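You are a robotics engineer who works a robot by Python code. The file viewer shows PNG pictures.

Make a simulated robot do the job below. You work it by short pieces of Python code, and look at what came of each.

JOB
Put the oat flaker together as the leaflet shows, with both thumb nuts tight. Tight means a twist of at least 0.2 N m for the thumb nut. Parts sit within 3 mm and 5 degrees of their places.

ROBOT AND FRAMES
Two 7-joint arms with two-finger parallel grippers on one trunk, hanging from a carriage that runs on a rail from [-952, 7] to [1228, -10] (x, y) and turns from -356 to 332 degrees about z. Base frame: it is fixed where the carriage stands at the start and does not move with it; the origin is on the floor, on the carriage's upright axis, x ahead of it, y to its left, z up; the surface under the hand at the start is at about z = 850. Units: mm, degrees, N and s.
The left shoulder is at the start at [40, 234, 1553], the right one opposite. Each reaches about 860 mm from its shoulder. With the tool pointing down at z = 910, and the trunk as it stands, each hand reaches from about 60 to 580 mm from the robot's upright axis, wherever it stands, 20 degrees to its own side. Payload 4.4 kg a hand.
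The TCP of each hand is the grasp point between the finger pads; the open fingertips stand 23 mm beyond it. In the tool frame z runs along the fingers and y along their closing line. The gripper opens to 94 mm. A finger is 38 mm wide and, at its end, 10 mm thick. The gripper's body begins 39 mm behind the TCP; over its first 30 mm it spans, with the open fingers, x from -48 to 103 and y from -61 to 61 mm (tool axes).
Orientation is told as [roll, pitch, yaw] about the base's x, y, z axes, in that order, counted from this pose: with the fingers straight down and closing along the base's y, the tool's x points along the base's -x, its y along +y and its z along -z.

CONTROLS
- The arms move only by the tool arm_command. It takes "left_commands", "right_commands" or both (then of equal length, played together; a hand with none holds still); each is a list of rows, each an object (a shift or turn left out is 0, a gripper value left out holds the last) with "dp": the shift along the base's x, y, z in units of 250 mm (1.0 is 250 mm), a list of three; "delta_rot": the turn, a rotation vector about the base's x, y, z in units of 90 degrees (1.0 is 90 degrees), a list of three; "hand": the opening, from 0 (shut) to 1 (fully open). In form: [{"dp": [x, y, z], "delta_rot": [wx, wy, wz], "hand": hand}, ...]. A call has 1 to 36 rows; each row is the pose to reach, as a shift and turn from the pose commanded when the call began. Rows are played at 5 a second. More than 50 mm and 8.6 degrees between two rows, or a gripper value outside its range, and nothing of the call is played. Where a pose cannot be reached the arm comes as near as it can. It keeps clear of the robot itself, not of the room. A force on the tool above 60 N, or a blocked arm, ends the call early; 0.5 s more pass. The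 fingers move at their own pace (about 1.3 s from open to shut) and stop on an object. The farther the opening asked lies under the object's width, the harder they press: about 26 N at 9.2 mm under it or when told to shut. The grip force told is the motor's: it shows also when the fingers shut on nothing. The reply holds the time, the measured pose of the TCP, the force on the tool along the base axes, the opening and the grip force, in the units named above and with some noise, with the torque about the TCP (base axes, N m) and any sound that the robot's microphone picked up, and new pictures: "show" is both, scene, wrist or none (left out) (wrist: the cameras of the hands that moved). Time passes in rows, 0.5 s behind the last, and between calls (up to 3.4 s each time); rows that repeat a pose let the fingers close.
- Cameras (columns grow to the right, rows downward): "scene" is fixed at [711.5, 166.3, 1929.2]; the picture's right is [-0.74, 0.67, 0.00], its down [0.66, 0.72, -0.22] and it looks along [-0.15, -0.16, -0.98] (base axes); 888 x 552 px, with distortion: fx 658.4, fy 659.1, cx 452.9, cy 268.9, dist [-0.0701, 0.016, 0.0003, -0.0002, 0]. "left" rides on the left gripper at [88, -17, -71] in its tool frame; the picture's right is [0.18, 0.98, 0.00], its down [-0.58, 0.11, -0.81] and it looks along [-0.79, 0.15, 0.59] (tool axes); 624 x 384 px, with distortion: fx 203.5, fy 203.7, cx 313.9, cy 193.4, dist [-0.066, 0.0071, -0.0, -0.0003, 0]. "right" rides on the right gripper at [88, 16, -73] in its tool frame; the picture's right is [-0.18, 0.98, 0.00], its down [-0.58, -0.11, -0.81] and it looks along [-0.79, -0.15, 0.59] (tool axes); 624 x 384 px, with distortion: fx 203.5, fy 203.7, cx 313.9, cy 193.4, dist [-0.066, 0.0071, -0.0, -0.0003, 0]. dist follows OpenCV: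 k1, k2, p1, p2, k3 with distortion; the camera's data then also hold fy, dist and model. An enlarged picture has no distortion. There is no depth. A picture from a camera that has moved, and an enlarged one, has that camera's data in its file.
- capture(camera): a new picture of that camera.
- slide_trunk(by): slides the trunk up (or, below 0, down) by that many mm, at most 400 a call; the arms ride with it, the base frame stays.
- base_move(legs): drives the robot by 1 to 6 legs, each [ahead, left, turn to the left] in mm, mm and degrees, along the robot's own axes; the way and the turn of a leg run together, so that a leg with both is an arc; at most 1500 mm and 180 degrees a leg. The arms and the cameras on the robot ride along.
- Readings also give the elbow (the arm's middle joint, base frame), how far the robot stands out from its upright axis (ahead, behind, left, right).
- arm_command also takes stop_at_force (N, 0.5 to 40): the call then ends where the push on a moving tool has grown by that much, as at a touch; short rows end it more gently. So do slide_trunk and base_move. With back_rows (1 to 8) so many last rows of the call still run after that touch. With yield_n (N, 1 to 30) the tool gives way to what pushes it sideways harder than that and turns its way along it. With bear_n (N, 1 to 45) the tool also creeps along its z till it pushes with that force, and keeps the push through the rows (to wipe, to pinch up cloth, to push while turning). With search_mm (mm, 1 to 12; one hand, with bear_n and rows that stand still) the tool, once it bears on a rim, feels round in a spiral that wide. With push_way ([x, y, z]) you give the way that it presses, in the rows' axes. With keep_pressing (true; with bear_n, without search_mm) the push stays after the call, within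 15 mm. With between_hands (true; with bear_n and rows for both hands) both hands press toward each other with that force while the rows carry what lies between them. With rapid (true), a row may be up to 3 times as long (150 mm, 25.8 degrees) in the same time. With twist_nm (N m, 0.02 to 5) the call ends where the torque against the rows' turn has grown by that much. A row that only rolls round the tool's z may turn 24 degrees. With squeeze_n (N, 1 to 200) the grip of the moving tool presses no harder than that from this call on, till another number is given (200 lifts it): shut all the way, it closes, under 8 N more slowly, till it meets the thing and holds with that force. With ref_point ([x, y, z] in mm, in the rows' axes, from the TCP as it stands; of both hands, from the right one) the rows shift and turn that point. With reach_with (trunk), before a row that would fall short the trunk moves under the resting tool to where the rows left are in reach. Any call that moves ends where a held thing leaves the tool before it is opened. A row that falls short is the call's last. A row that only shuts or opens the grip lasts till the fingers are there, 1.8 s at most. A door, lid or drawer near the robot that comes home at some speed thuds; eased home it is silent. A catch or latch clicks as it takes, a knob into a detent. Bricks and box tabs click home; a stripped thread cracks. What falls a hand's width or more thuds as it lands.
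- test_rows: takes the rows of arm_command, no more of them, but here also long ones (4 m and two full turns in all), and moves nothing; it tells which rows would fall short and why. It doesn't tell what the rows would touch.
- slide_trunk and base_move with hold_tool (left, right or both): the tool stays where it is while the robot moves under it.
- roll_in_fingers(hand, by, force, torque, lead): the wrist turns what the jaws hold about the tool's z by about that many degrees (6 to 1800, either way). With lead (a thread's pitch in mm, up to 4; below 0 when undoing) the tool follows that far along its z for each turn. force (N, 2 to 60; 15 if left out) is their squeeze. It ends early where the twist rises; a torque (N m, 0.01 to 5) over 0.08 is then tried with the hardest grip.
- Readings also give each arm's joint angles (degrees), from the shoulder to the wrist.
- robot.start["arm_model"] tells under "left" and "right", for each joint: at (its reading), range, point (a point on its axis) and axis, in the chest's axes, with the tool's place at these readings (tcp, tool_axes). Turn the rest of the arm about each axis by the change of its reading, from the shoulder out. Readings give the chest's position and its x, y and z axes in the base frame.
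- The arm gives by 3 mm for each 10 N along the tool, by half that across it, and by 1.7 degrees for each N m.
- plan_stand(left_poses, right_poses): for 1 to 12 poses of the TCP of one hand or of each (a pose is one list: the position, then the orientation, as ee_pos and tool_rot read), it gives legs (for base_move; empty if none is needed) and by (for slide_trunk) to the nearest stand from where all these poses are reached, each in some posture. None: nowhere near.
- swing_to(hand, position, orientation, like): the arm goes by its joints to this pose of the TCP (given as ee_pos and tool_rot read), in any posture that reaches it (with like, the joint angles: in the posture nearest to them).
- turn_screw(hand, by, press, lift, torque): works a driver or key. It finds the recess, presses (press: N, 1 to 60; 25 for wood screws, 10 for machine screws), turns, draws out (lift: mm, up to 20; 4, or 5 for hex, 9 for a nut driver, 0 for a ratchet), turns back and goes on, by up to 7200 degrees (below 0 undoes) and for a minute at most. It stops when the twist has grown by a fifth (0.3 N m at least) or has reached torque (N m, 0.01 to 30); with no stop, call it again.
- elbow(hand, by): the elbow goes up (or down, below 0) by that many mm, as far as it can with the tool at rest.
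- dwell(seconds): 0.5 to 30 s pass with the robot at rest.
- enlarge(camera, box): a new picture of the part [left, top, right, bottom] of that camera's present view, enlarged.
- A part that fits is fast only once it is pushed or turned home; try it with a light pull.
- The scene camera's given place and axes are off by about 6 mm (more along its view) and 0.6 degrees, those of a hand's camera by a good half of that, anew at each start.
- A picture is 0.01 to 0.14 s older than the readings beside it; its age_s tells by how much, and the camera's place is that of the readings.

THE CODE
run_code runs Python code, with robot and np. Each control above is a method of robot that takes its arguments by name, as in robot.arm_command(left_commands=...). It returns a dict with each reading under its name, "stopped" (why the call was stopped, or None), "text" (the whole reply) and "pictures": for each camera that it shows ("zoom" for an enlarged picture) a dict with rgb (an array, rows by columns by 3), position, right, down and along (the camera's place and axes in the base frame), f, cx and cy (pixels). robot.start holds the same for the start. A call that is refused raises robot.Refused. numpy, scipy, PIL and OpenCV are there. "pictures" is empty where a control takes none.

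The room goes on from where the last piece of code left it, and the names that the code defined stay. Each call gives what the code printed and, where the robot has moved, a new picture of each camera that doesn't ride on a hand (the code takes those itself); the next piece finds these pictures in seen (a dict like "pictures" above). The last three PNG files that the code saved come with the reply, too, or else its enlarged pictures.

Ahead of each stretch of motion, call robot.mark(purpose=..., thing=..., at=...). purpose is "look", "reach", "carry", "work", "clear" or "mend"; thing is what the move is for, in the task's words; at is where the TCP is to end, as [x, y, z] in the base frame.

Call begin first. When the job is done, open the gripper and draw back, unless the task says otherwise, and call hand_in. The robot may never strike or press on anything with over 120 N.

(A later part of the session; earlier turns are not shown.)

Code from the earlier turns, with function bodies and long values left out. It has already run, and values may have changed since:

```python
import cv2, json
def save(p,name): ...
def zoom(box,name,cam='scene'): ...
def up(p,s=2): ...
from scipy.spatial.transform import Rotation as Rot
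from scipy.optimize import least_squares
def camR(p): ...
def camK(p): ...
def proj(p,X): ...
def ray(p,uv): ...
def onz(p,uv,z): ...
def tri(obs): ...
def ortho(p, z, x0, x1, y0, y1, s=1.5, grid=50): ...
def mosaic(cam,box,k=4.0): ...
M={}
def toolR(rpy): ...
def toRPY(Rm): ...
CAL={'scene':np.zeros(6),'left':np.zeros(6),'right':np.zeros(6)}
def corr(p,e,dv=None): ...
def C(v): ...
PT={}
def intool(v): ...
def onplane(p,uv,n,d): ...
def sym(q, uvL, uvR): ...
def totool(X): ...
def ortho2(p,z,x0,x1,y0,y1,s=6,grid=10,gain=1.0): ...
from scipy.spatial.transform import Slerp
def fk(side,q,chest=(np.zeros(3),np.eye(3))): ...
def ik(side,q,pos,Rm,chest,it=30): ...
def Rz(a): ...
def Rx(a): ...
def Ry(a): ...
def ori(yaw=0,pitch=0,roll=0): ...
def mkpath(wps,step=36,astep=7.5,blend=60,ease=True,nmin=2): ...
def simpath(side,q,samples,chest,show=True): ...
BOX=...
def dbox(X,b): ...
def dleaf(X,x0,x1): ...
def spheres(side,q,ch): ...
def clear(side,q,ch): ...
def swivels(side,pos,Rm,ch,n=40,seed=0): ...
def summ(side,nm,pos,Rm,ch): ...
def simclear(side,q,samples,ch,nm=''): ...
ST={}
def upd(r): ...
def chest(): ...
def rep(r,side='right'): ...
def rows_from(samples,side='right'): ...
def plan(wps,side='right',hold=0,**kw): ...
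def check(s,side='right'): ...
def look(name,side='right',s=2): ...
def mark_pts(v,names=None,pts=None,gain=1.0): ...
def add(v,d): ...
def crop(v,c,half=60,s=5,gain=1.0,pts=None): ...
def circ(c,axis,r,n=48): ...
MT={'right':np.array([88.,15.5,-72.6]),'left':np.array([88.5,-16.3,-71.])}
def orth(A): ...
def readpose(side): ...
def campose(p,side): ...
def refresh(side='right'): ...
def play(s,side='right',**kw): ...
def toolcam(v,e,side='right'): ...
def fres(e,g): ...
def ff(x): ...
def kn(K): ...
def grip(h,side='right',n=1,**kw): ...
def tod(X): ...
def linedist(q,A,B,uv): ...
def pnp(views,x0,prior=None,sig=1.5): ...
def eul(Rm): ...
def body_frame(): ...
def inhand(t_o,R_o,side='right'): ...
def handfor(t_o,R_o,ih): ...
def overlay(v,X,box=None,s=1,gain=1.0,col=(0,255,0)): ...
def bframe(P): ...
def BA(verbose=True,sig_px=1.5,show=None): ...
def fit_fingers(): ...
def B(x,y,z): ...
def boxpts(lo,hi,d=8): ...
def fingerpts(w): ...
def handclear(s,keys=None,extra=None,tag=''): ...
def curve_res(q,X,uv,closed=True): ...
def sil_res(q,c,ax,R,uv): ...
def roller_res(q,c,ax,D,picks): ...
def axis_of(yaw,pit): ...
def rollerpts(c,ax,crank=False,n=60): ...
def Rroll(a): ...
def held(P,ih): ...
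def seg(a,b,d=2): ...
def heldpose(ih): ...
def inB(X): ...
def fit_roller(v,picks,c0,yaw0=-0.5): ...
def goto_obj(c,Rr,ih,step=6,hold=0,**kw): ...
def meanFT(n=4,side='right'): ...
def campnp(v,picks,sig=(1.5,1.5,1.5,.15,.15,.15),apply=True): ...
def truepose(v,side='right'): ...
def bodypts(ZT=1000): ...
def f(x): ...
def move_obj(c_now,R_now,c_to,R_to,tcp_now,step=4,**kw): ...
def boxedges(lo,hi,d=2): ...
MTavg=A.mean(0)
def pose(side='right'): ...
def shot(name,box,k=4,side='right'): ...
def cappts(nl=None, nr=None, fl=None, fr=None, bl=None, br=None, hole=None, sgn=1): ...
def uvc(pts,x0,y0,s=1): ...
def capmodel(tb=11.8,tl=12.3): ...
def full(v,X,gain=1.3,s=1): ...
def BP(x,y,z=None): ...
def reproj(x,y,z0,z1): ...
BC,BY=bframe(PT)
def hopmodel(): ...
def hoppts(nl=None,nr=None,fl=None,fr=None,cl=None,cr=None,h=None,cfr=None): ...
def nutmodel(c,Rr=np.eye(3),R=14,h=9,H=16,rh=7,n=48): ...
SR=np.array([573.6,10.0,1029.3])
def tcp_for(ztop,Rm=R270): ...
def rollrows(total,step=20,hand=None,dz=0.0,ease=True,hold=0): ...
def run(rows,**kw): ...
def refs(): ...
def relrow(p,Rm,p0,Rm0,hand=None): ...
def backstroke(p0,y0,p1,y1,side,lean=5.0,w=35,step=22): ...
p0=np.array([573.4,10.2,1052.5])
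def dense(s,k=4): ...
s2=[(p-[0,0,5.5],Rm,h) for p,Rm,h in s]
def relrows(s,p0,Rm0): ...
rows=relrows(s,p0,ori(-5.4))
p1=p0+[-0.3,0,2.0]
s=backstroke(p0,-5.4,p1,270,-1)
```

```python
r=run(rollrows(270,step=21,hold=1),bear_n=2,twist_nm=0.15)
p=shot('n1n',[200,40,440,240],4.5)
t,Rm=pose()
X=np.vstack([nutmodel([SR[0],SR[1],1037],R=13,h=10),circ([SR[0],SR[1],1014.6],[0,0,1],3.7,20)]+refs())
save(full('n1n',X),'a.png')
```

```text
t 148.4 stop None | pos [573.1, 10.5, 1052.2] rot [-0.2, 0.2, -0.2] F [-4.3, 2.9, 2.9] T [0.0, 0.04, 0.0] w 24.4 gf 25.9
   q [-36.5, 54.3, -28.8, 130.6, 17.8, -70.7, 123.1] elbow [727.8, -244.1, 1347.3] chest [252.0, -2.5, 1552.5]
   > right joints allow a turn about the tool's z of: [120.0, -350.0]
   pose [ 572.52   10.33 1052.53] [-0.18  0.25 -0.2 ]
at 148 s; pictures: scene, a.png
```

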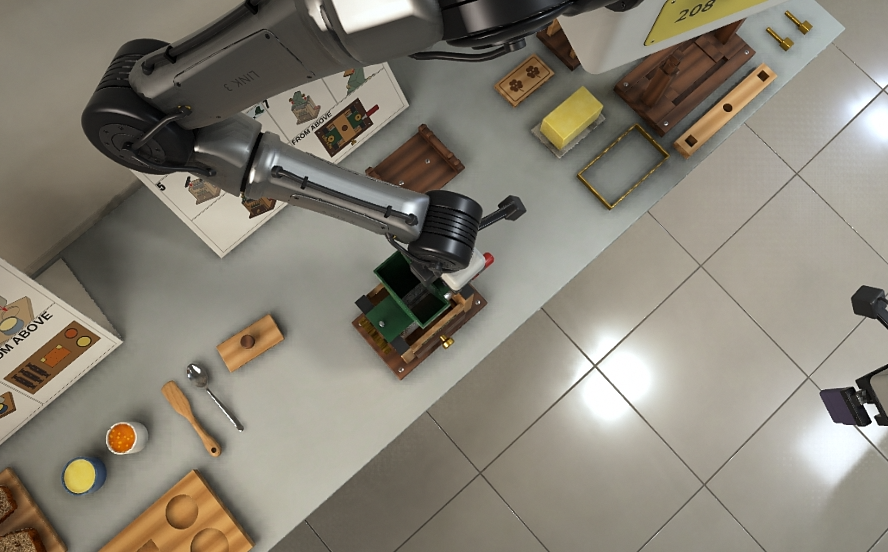

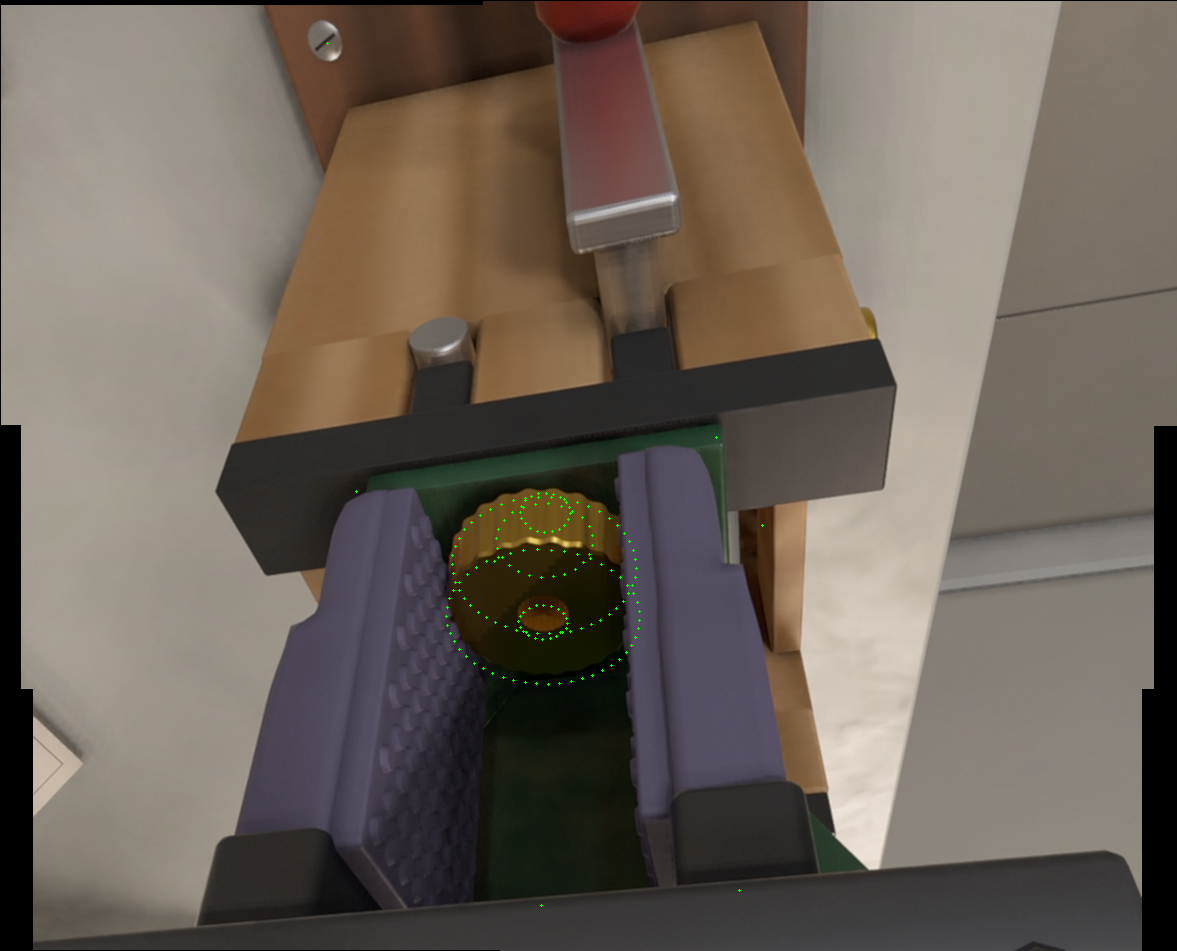

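```python
def cycle_back(d,y0=0,y1=270,side=-1):
    p0=np.array([573.4,10.2,1052.5]); s=backstroke(p0,y0,p0+np.array(d,float),y1,side)
    return run(relrows(s,p0,ori(y0)))
r=cycle_back([-0.2,0.4,0.7])
p=shot('n1o',[170,20,450,240],4.5)
X=np.vstack([nutmodel([SR[0],SR[1],1036],R=13,h=10),circ([SR[0],SR[1],1014.6],[0,0,1],3.7,20)]+refs())
save(full('n1o',X),'a.png')
```

```text
t 153.8 stop None | pos [572.9, 11.3, 1053.1] rot [-0.1, -0.1, -90.0] F [-1.6, 1.1, -0.3] T [-0.03, 0.01, -0.07] w 24.5 gf 27.1
   q [17.5, 69.0, -95.5, 130.8, 14.1, -61.9, -113.5] elbow [821.3, -104.4, 1396.2] chest [252.1, -2.6, 1552.3]
   > right joints allow a turn about the tool's z of: [360.0, -80.0]
   pose [ 573.2    12.14 1053.69] [ -0.13  -0.11 -90.02]
at 154 s; pictures: scene, a.png
```

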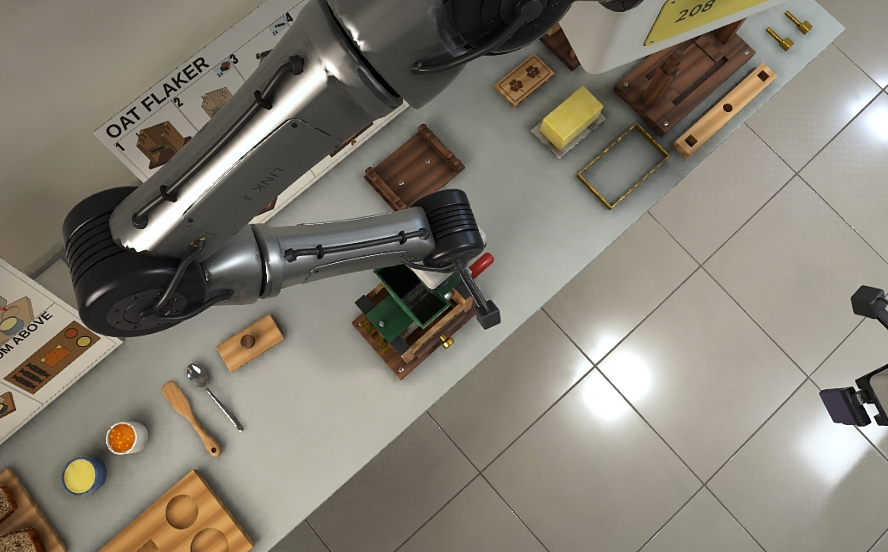

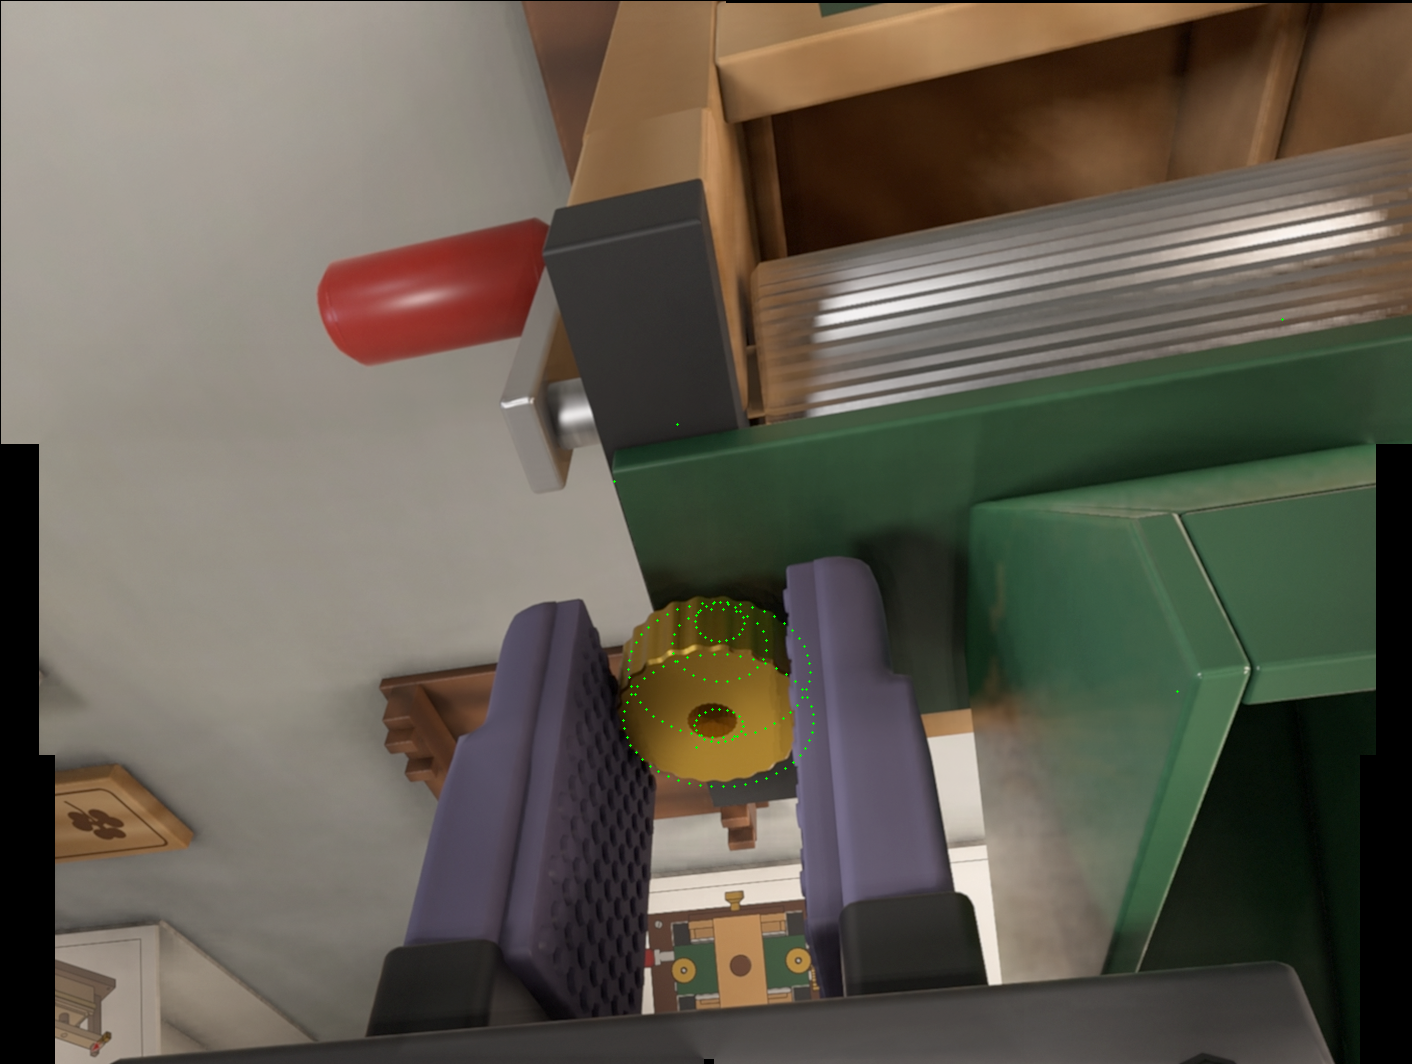

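```python
def tcp_true():
    t,Rm=pose(); return t-0.75*Rm@(MTavg-MT['right'])
AXR=np.array([573.1,10.3])
for k in range(2):
    r=run(rollrows(270,step=21,hold=1),bear_n=2,twist_nm=0.15)
    tt=tcp_true(); print('== stroke',k,'tcp',tt)
    if r['stopped']: break
    if k==0:
        F=np.array(r['right_contact_force']); d=np.clip(0.08*F[:2],-0.4,0.4)
        r=cycle_back([d[0],d[1],0.9]); print('== regrip tcp',tcp_true())
        if r['stopped']: break
p=shot('n1p',[200,40,440,240],4.5)
X=np.vstack([nutmodel([SR[0],SR[1],1033],R=13,h=10),circ([SR[0],SR[1],1014.6],[0,0,1],3.7,20)]+refs())
save(full('n1p',X),'a.png')
```

```text
t 157.4 stop None | pos [573.8, 10.0, 1052.1] rot [-0.1, 0.0, 0.0] F [-0.7, 0.2, 2.9] T [0.04, -0.01, 0.01] w 24.3 gf 26.3
   q [-36.3, 54.2, -28.9, 130.6, 17.7, -71.1, 123.1] elbow [726.8, -245.7, 1349.2] chest [252.2, -2.7, 1552.3]
   > right joints allow a turn about the tool's z of: [120.0, -350.0]
   pose [ 572.61   10.51 1053.1 ] [-0.17  0.04 -0.08]
== stroke 0 tcp [ 573.29   10.42 1052.47]
t 161.9 stop None | pos [573.7, 9.5, 1052.6] rot [0.0, -0.1, -89.7] F [0.4, -0.4, 1.0] T [-0.01, -0.01, -0.02] w 24.6 gf 26.6
   q [17.5, 68.8, -95.6, 130.6, 14.0, -62.0, -113.8] elbow [819.7, -104.6, 1396.2] chest [252.3, -2.7, 1552.9]
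   > right joints allow a turn about the tool's z of: [360.0, -80.0]
   pose [ 574.18    9.96 1053.44] [  0.    -0.09 -89.68]
== regrip tcp [ 574.09    9.28 1052.81]
t 165.7 stop None | pos [574.0, 9.9, 1051.8] rot [0.0, -0.2, 0.0] F [-0.3, 1.1, -0.2] T [0.02, 0.01, -0.01] w 24.6 gf 25.6
   q [-36.7, 53.9, -28.7, 130.5, 17.1, -71.0, 122.9] elbow [728.9, -246.2, 1348.9] chest [252.2, -2.6, 1552.9]
   > right joints allow a turn about the tool's z of: [120.0, -350.0]
   pose [ 573.41   10.6  1052.73] [ 0.04 -0.18 -0.08]
== stroke 1 tcp [ 574.09   10.51 1052.1 ]
at 166 s; pictures: scene, a.png
```

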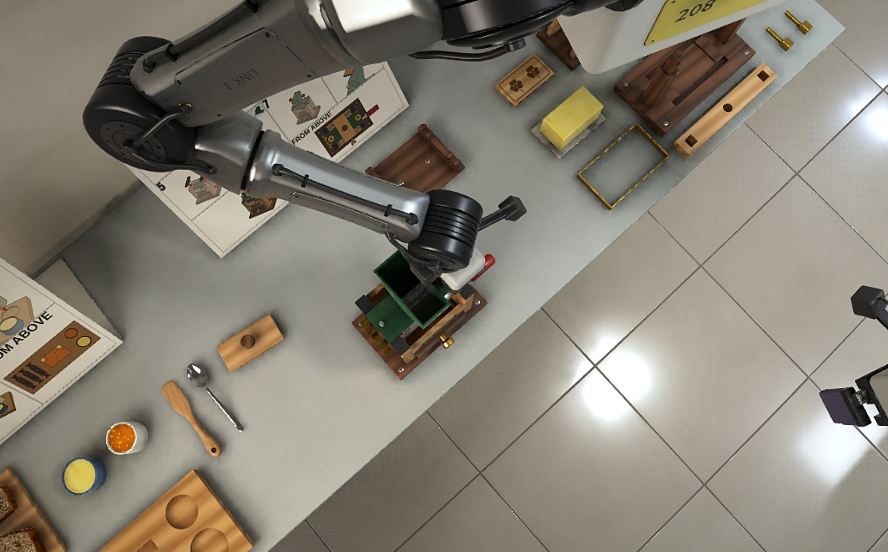

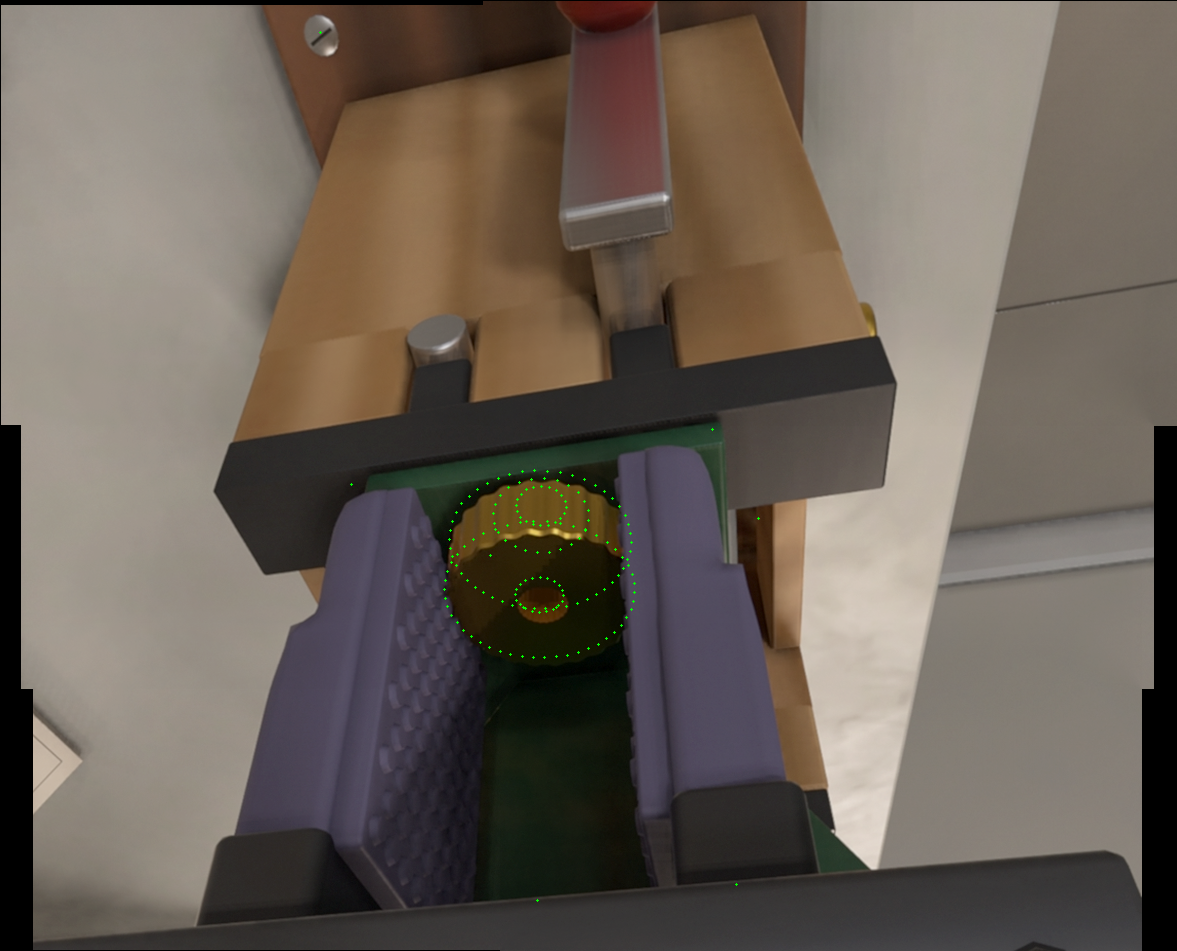

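```python
def strokes(n,AX,ztop,side=-1,y0=0,y1=270,zmin=1048.3):
    """ztop: nut top now; returns last reply, new ztop"""
    for k in range(n):
        tt=tcp_true(); F=np.array(ST['right_contact_force'])
        d=np.clip(0.35*(AX-tt[:2])+0.05*F[:2],-0.5,0.5)
        zw=max(ztop+23-5.4,zmin+0.7)
        dz=float(np.clip(0.5+0.5*(zw-tt[2]),-0.5,1.5))
        r=cycle_back([d[0],d[1],dz],y0,y1,side); print('== regrip',k,'d',d,dz,'tcp',tcp_true())
        if r['stopped']: return r,ztop
        r=run(rollrows(y1-y0,step=21,hold=1),bear_n=2,twist_nm=0.15)
        ztop-=(y1-y0)/360; print('== stroke',k,'tcp',tcp_true(),'nut top about',ztop)
        if r['stopped']: return r,ztop
    return r,ztop
r,ztop=strokes(3,np.array([573.3,10.1]),1034.3)
p=shot('n1q',[200,40,440,240],4.5)
X=np.vstack([nutmodel([SR[0],SR[1],ztop],R=13,h=10),circ([SR[0],SR[1],1014.6],[0,0,1],3.7,20)]+refs())
save(full('n1q',X),'a.png')
```

```text
t 170.5 stop None | pos [573.7, 9.8, 1052.3] rot [-0.2, 0.1, -89.9] F [0.4, 0.5, -0.5] T [-0.01, -0.04, 0.0] w 24.6 gf 26.0
   q [17.2, 68.8, -95.3, 130.4, 14.0, -61.7, -113.6] elbow [820.3, -102.2, 1394.2] chest [252.0, -2.5, 1553.1]
   > right joints allow a turn about the tool's z of: [360.0, -80.0]
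   pose [ 573.74   10.54 1053.41] [ -0.15   0.07 -89.93]
== regrip 0 d [-0.29 -0.09] 0.3981519158729725 tcp [ 573.65    9.86 1052.77]
t 174.2 stop None | pos [573.8, 10.0, 1051.6] rot [-0.1, 0.2, 0.1] F [-0.6, 1.3, 3.3] T [-0.06, -0.03, 0.04] w 24.5 gf 26.0
   q [-36.8, 53.5, -28.2, 130.3, 17.7, -71.0, 122.0] elbow [725.6, -245.7, 1351.4] chest [251.9, -2.4, 1553.2]
   > right joints allow a turn about the tool's z of: [120.0, -350.0]
   pose [ 572.5    10.29 1052.72] [-0.1   0.18  0.07]
== stroke 0 tcp [ 573.17   10.2  1052.09] nut top about 1033.55
t 178.8 stop None | pos [573.8, 10.6, 1051.5] rot [-0.3, 0.1, -89.7] F [-0.1, -1.6, 1.0] T [-0.04, 0.06, 0.0] w 24.4 gf 26.2
   q [17.5, 68.7, -95.7, 130.2, 13.9, -61.5, -113.7] elbow [822.5, -104.8, 1395.6] chest [251.9, -2.5, 1552.8]
   > right joints allow a turn about the tool's z of: [360.0, -80.0]
   pose [ 573.23   11.34 1052.11] [ -0.25   0.11 -89.66]
== regrip 1 d [0.02 0.03] 0.029674990198031992 tcp [ 573.14   10.66 1051.48]
t 182.4 stop stopped in row 13 (right hand): the torque grew by the amount asked; the commanded pose is now the measured one | pos [574.5, 9.4, 1050.5] rot [-0.1, 0.3, 40.4] F [-1.3, -0.6, -0.2] T [-0.11, -0.02, -0.16] w 24.6 gf 26.3
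   q [-27.7, 60.4, -41.3, 130.0, 17.4, -68.1, 91.3] elbow [763.2, -211.6, 1362.9] chest [251.9, -2.5, 1552.7]
   > right joints allow a turn about the tool's z of: [160.0, -310.0]
   > stopped in row 13 (right hand): the torque grew by the amount asked; the commanded pose is now the measured one
   pose [ 573.37    9.74 1051.67] [-0.11  0.3  40.51]
== stroke 1 tcp [ 573.94   10.11 1051.04] nut top about 1032.8
at 182 s; pictures: scene, a.png
```

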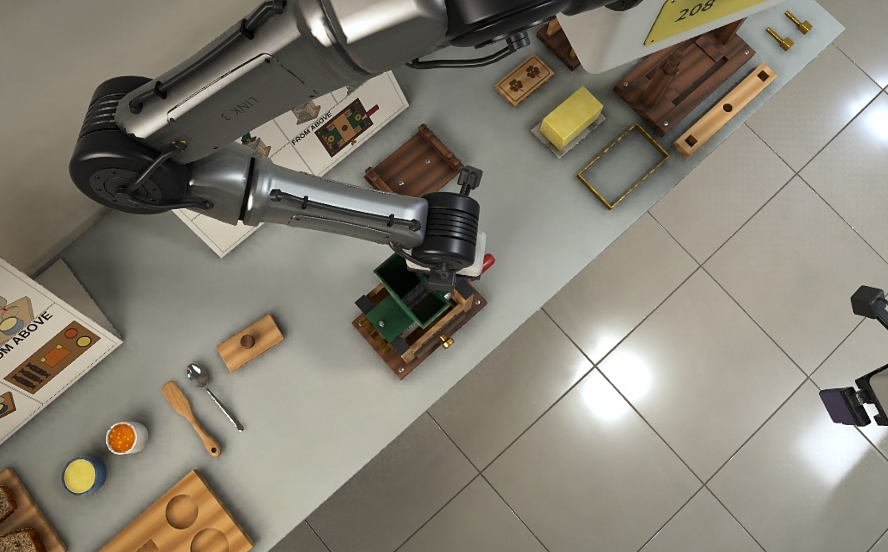

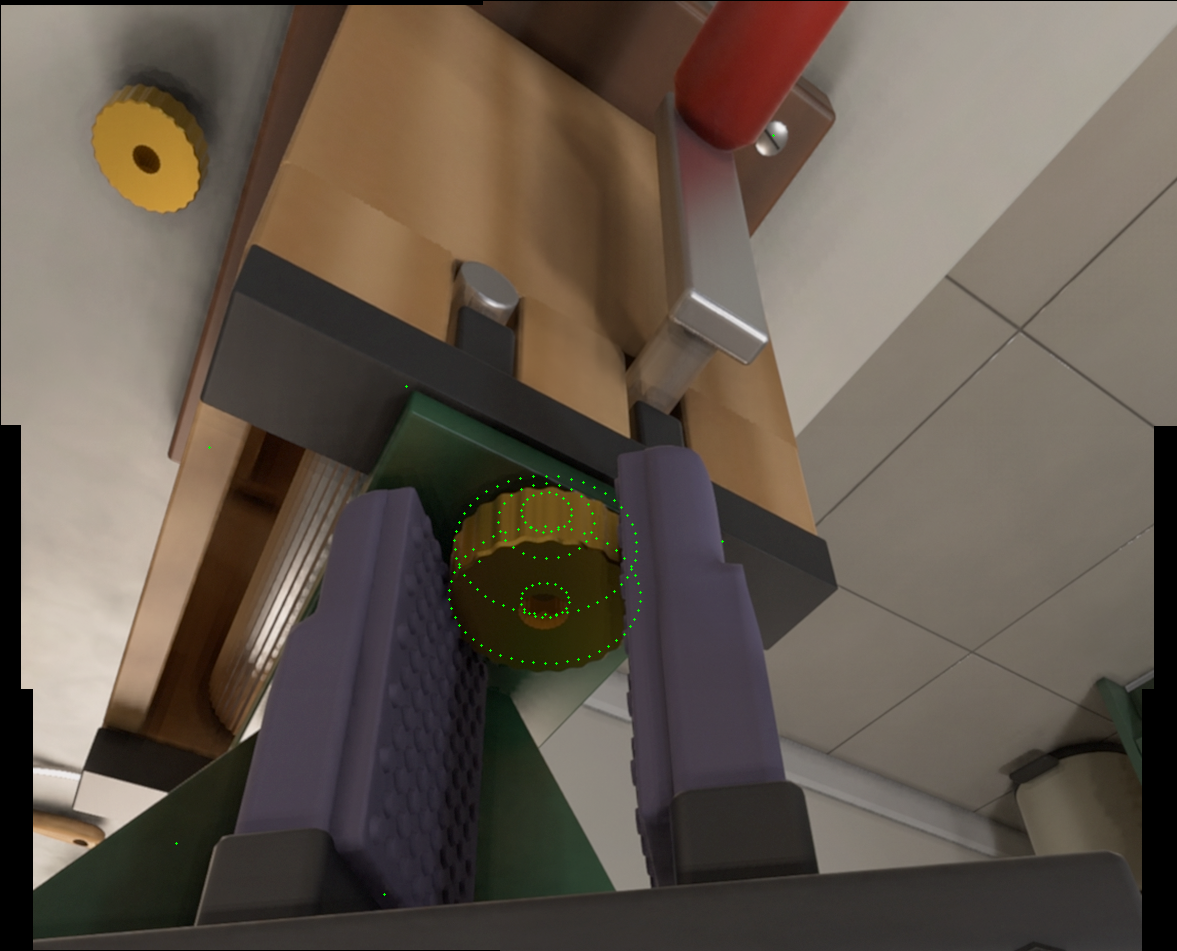

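```python
Ts=[]
for i in range(4):
    c=robot.capture(camera='right'); 
    Ts.append(c.get('right_ft_torque')); 
print(Ts, c.keys())
p=shot('n1r',[270,110,380,210],6)
im=p['rgb']; im=(255*(im/255.)**(1/2.0)).astype(np.uint8)
save(cv2.resize(im,None,fx=1.8,fy=1.8,interpolation=cv2.INTER_CUBIC),'a.png'); print(im.shape)
p=shot('n1s',[120,0,520,300],3.5)
save(full('n1s',refs()+[PT['nut2']],gain=1.6),'b.png')
```

```text
[None, None, None, None] dict_keys(['stopped', 'text', 'taken', 'pictures'])
(608, 677, 3)
at 182 s; pictures: a.png, b.png
```

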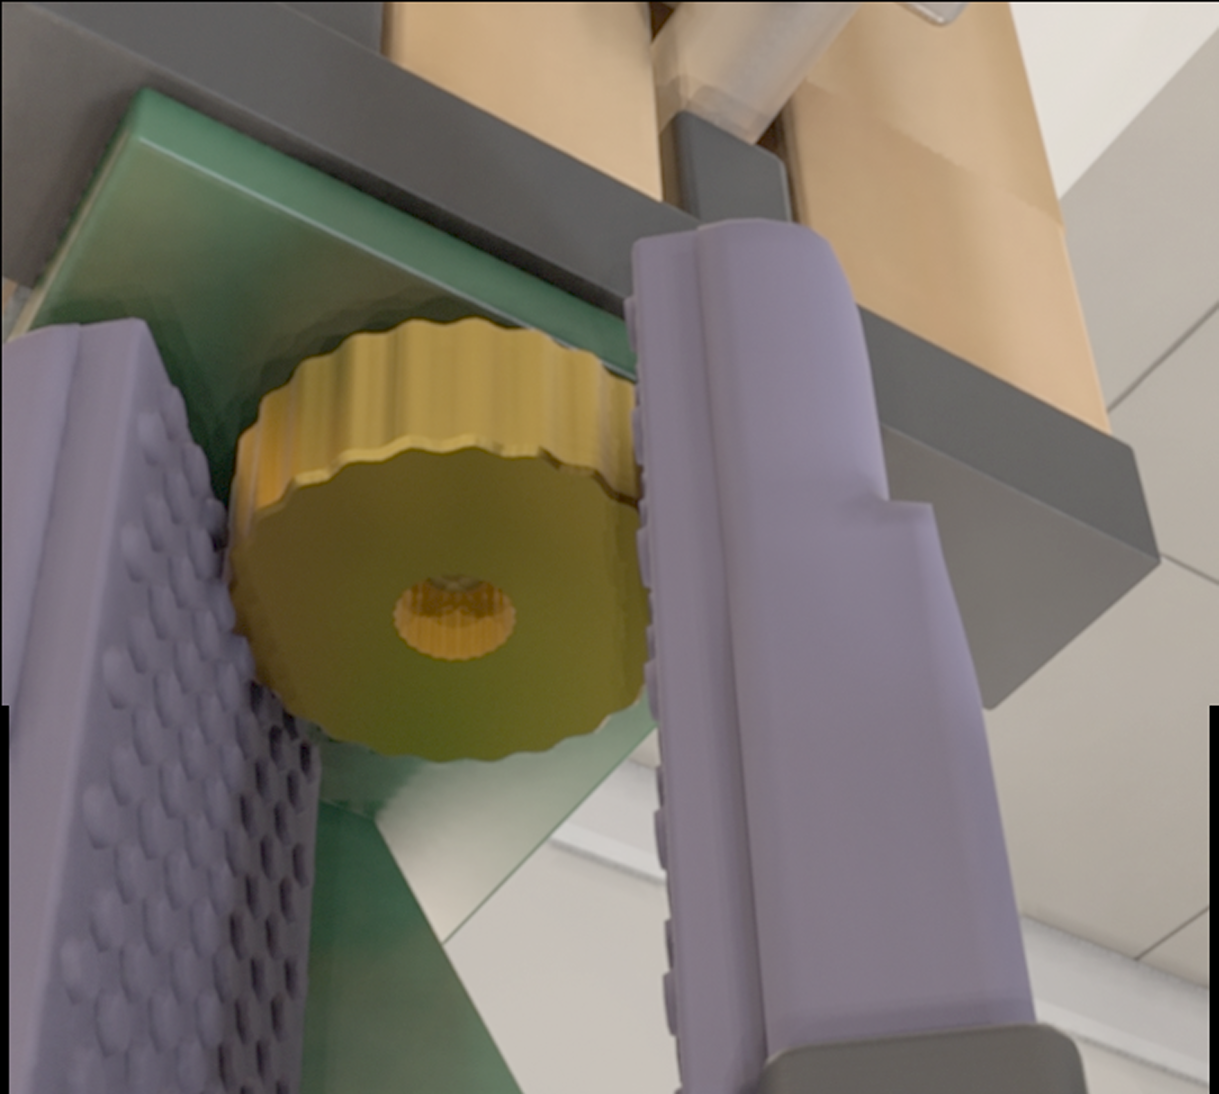

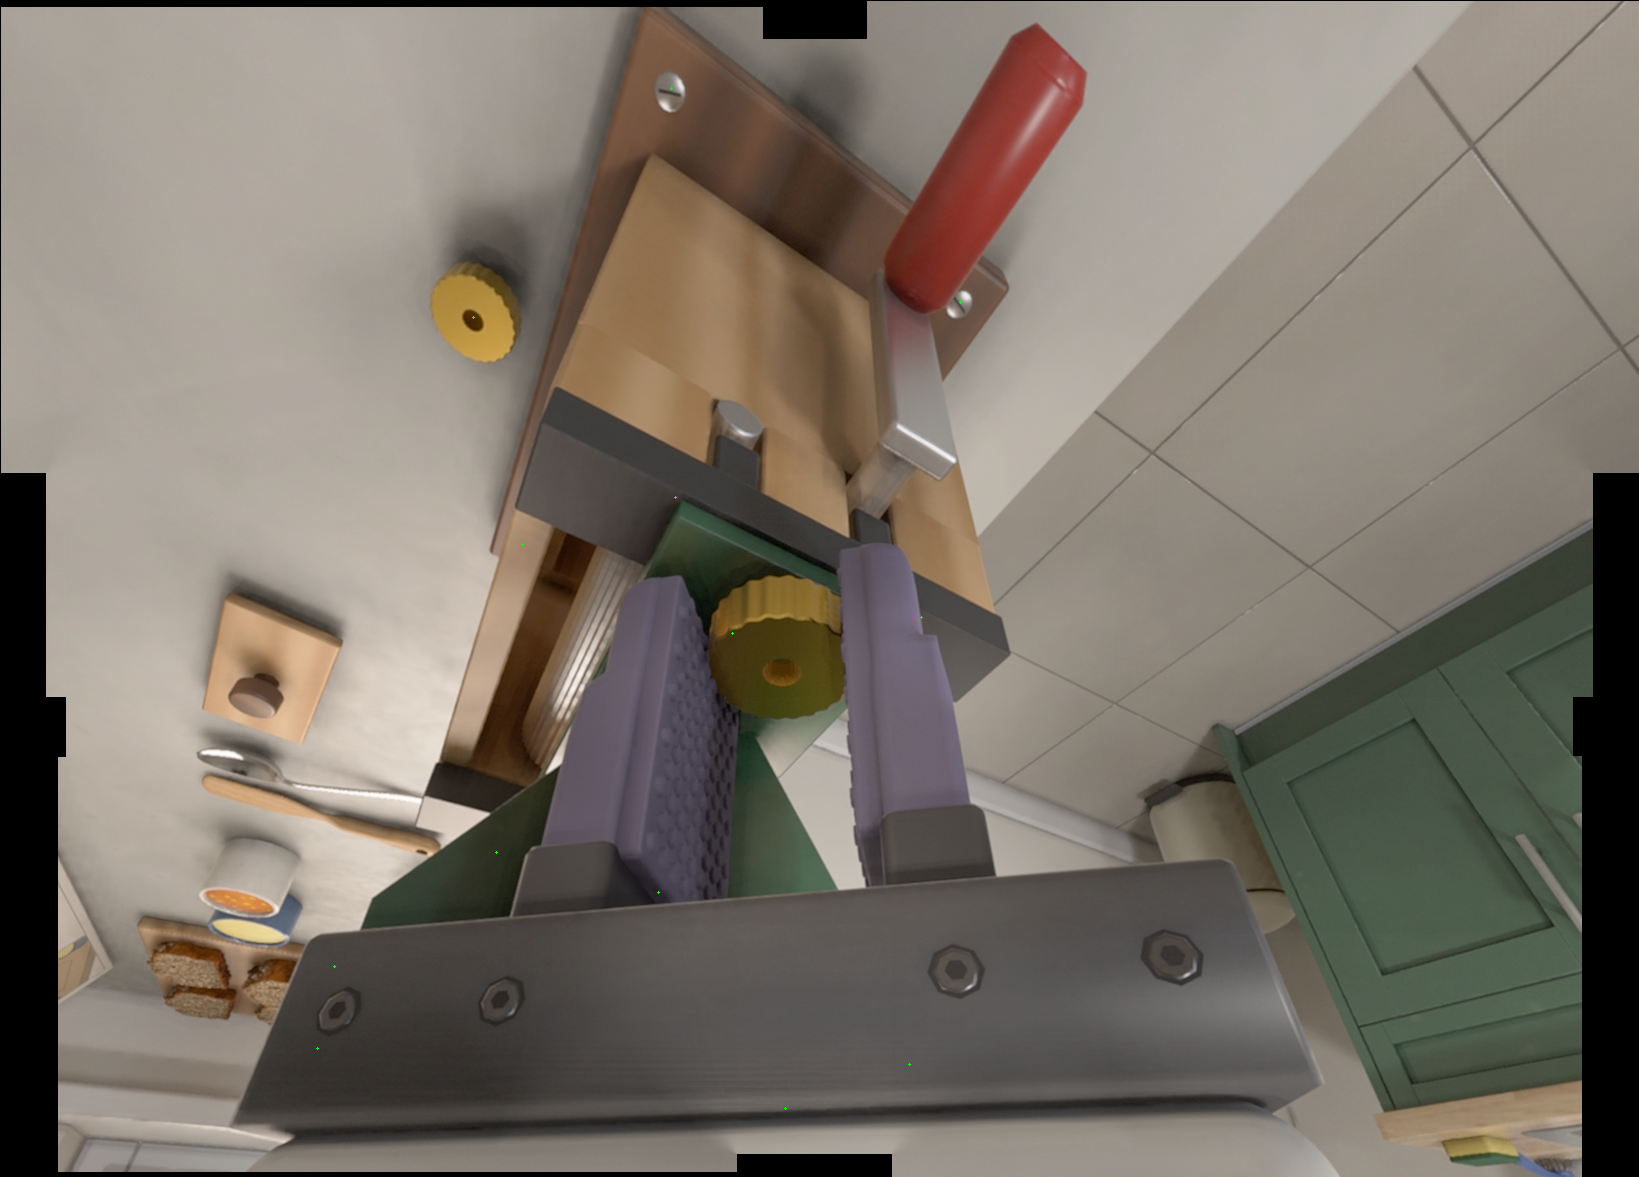

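```python
def sheet(items,half=22,s=7,gain=1.6,cols=4):
    ims=[]
    for v,c,lab in items:
        o=crop(v,c,half=half,s=s,gain=gain,pts=None)
        u=((c[0]-(int(c[0])-half))*s,(c[1]-(int(c[1])-half))*s); cv2.drawMarker(o,(int(u[0]),int(u[1])),(255,0,0),cv2.MARKER_CROSS,9,1)
        cv2.putText(o,v+' '+lab,(40,o.shape[0]-8),0,0.5,(255,255,0),1); ims.append(o)
    while len(ims)%cols: ims.append(np.zeros_like(ims[0]))
    return np.vstack([np.hstack(ims[i:i+cols]) for i in range(0,len(ims),cols)])
items=[('n1s',(670,91),'scrA'),('n1s',(959,304),'scrB'),('n1s',(473,320),'nut2'),('n1s',(557,388),'cap bot ob'),
('n1s',(544,421),'cap top ob'),('n1s',(516,508),'cap top ib'),('n1s',(1010,654),'cap top of'),('n1s',(1002,618),'cap bot of'),
('n1s',(682,502),'fl bot'),('n1s',(680,515),'fl top'),('n1s',(782,671),'hole'),('n1s',(654,153),'wall foot')]
save(sheet(items),'a.png')
```

```text
at 182 s; pictures: a.png
```

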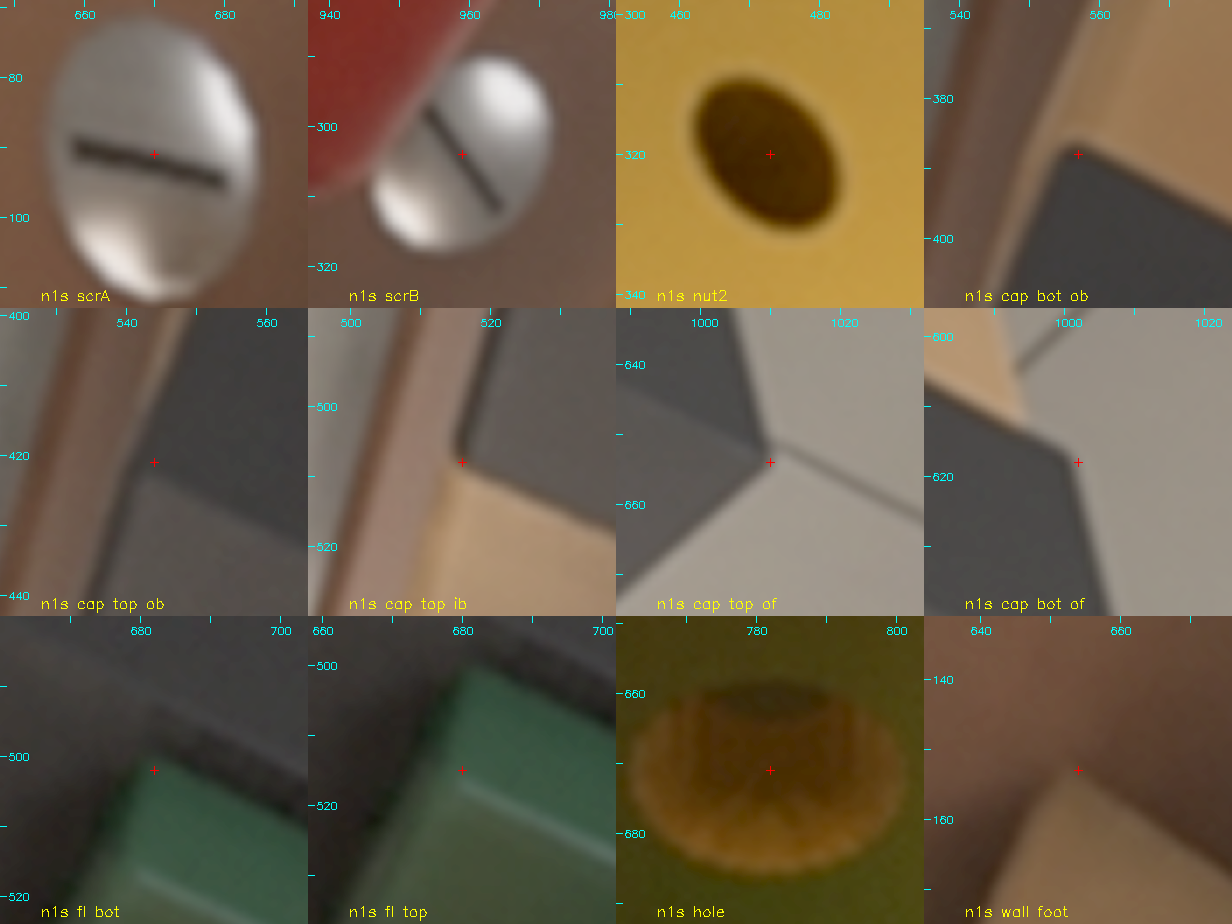

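```python
obs={'n1s':dict(scrA=(669.3,92.5),scrB=(959,304.6),nut2=(472.5,320),cb_ob=(556,385.5),ct_ob=(541,420),ct_ib=(514.3,508),ct_of=(1010.3,653.5),cb_of=(1001,616.5),fb_b=(681,498.5),ft_b=(677.5,515.5),hole=(782,672)),
'n1p':dict(scrA=(321,36),cb_ob=(230,443),ct_ob=(215,491),ct_ib=(266,573),cb_of=(879,337),ct_of=(896,382),ct_if=(884,486),fb_b=(368,476),fb_f=(720,422),ft_f=(723,440),hole=(543,604)),
'n1o':dict(cb_of=(556,210),ct_of=(545,252),cb_if=(701,179),ct_if=(705,219),fb_f=(616,450),ft_f=(613,472),hole=(712,720),tRf=(1196,673)),
'n1m':dict(cb_of=(554,198),ct_of=(544,240),cb_if=(701,167),ct_if=(705,206),fb_f=(614,440),ft_f=(611,462),hole=(711,719),tRf=(1203,657))}
vs=list(obs)
def model(x,v):
    zc0,zc1,zf0,zf1,cx,cy,ca,fx,fy=x[:9]; zn=x[9+vs.index(v)]
    def cp(a,b,z): return np.array([SR[0]+cx,SR[1]+cy,0])+Rz(BY+ca)@np.array([a,b,0])+[0,0,z]
    def fp(b,z): return np.array([SR[0]+fx,SR[1]+fy,0])+Rz(BY)@np.array([-9,b,0])+[0,0,z]
    d=dict(scrA=PT['scrA'],scrB=PT['scrB'],nut2=PT['nut2'],tRf=PT['tRf']+[fx,fy,0],hole=np.array([SR[0],SR[1],zn]))
    for n,z in(('cb',zc0),('ct',zc1)):
        for k,(a,b) in dict(ob=(-9,-50),of=(-9,50),ib=(9,-50)).items(): d[n+'_'+k]=cp(a,b,z)
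        d[n+'_if']=cp(9,50,z)
    for n,z in(('fb',zf0),('ft',zf1)): d[n+'_b']=fp(-26,z); d[n+'_f']=fp(26,z)
    return d
def f(x):
    r=[]
    for i,v in enumerate(vs):
        dv=x[13+6*i:19+6*i]; q=corr(M[v],CAL['right'],dv); d=model(x,v)
        r+=[(proj(q,d[k])[0]-uv)/1.5 for k,uv in obs[v].items()]+[dv/np.array([.8,.8,.8,.15,.15,.15])]
    r.append(x[4:9]/np.array([.6,.6,1,.6,.6]))
    return np.concatenate(r)
s_=least_squares(f,np.r_[999,1011,1011,1015,0,0,0,0,0,[1034]*4,np.zeros(24)],loss='soft_l1',f_scale=2)
sd=np.sqrt(np.diag(np.linalg.inv(s_.jac.T@s_.jac)))
print(s_.x[:13],sd[:13],s_.cost); print(s_.x[13:].reshape(4,6)); print(np.round(s_.fun*1.5,1))
```

```text
[ 999.04 1010.4  1010.83 1015.56   -0.29    0.73    0.09    1.14    0.92
 1033.26 1034.23 1035.03 1036.02] [0.37 0.34 0.32 0.32 0.16 0.15 0.12 0.15 0.16 0.51 0.44 0.38 0.38] 21.732165458169575
[[-0.08 -1.19 -0.35 -0.04  0.08  0.02]
 [-0.39 -0.27 -0.77 -0.01 -0.02  0.05]
 [ 0.51  0.05  0.56  0.02  0.13  0.07]
 [ 0.54 -0.99  0.19 -0.02  0.1   0.11]]
[ 0.9 -0.2  0.1  0.9 -0.1  0.8 -0.5 -0.1  0.1  0.4  0.4 -0.1  0.3 -0.9
  0.6  0.1 -1.2 -0.1 -0.4 -0.8  0.2  0.  -0.2 -2.2 -0.7 -0.4  0.8  0.2
  0.8  0.1 -0.2  0.5 -0.8 -1.1 -0.3  1.8 -0.2 -1.2  0.1 -0.1 -1.2  0.9
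  0.7 -0.7  0.5 -1.3  1.1  1.5 -0.7 -0.  -0.7 -0.5 -1.4 -0.1 -0.2  0.5
 -0.4  0.8 -0.8 -0.   4.4 -0.4 -1.1 -0.4  0.   0.6  0.4 -0.8  0.5  0.
 -0.4  0.1  1.   0.1  1.1  0.2  1.3  0.7  0.3  0.5 -1.3 -1.   4.6 -0.3
 -1.   0.   0.3  1.5  0.6 -0.  -0.7 -0.  -0.3 -0.3  1.  -1.9  0.3 -0.2
  1.   1.1 -0.7  1.8  0.1  2.9  2.3]
at 182 s; pictures: none, as the robot has not moved
```

```python
r=run(rollrows(5,step=1.7,ease=False,hold=2),twist_nm=0.6)
print([l for l in r['text'].split('\n') if 'torque' in l])
```

```text
t 183.9 stop None | pos [574.8, 9.6, 1050.5] rot [-0.2, 0.0, 36.1] F [3.9, -0.1, 0.8] T [-0.05, -0.08, 0.09] w 24.6 gf 26.2
   q [-28.7, 59.7, -39.9, 130.0, 17.3, -68.6, 94.9] elbow [758.2, -213.9, 1361.2] chest [252.2, -2.5, 1552.7]
   > left_mean force: [-0.21, -0.12, 0.02]
   > right_mean force: [2.4, -0.01, -0.1]
   > right joints allow a turn about the tool's z of: [150.0, -320.0]
   pose [ 573.44    9.87 1051.04] [-0.24  0.09 36.07]
['left_ft_torque: [0.01, 0.01, -0.03]', 'right_ft_torque: [-0.05, -0.08, 0.09]']
at 184 s; pictures: scene
```

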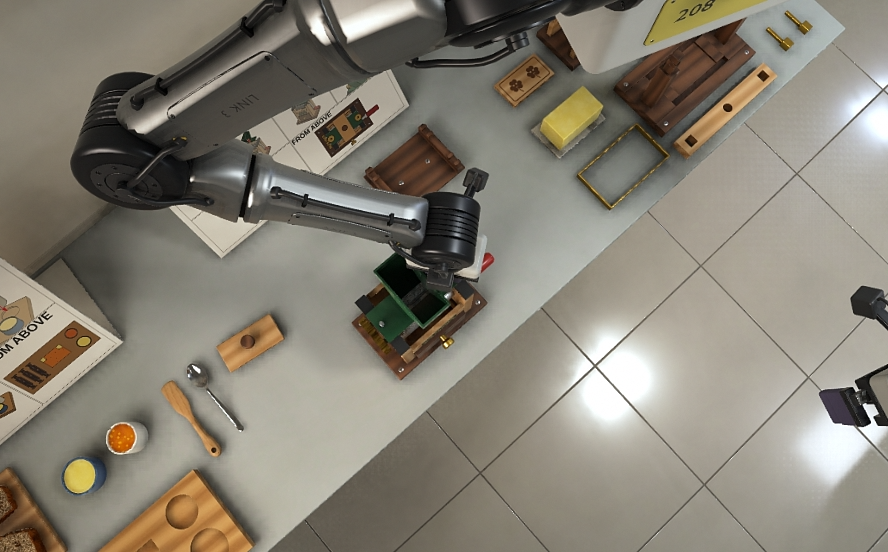

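```python
pa=shot('n1t',[290,135,365,200],6)
r=run(rollrows(18,step=2,ease=False,hold=2),twist_nm=0.29)
pb=shot('n1u',[290,135,365,200],6)
g=lambda im:(255*(im/255.)**(1/1.8)).astype(np.uint8)
h=min(pa['rgb'].shape[0],pb['rgb'].shape[0])
save(cv2.resize(np.hstack([g(pa['rgb'][:h,:420]),g(pb['rgb'][:h,:420])]),None,fx=2,fy=2,interpolation=cv2.INTER_CUBIC),'a.png')
```

```text
t 187.3 stop None | pos [574.7, 9.5, 1050.5] rot [-0.2, 0.2, 18.0] F [0.5, -0.7, 0.0] T [0.01, 0.02, 0.13] w 24.7 gf 25.9
   q [-32.9, 56.8, -34.0, 130.0, 17.6, -69.6, 108.6] elbow [743.2, -230.6, 1354.5] chest [252.0, -2.5, 1552.8]
   > left_mean force: [-0.01, 0.15, 0.17]
   > right_mean force: [0.93, -0.15, 0.23]
   > right joints allow a turn about the tool's z of: [140.0, -340.0]
   pose [ 573.34    9.5  1051.63] [-0.2   0.19 18.06]
at 187 s; pictures: scene, a.png
```

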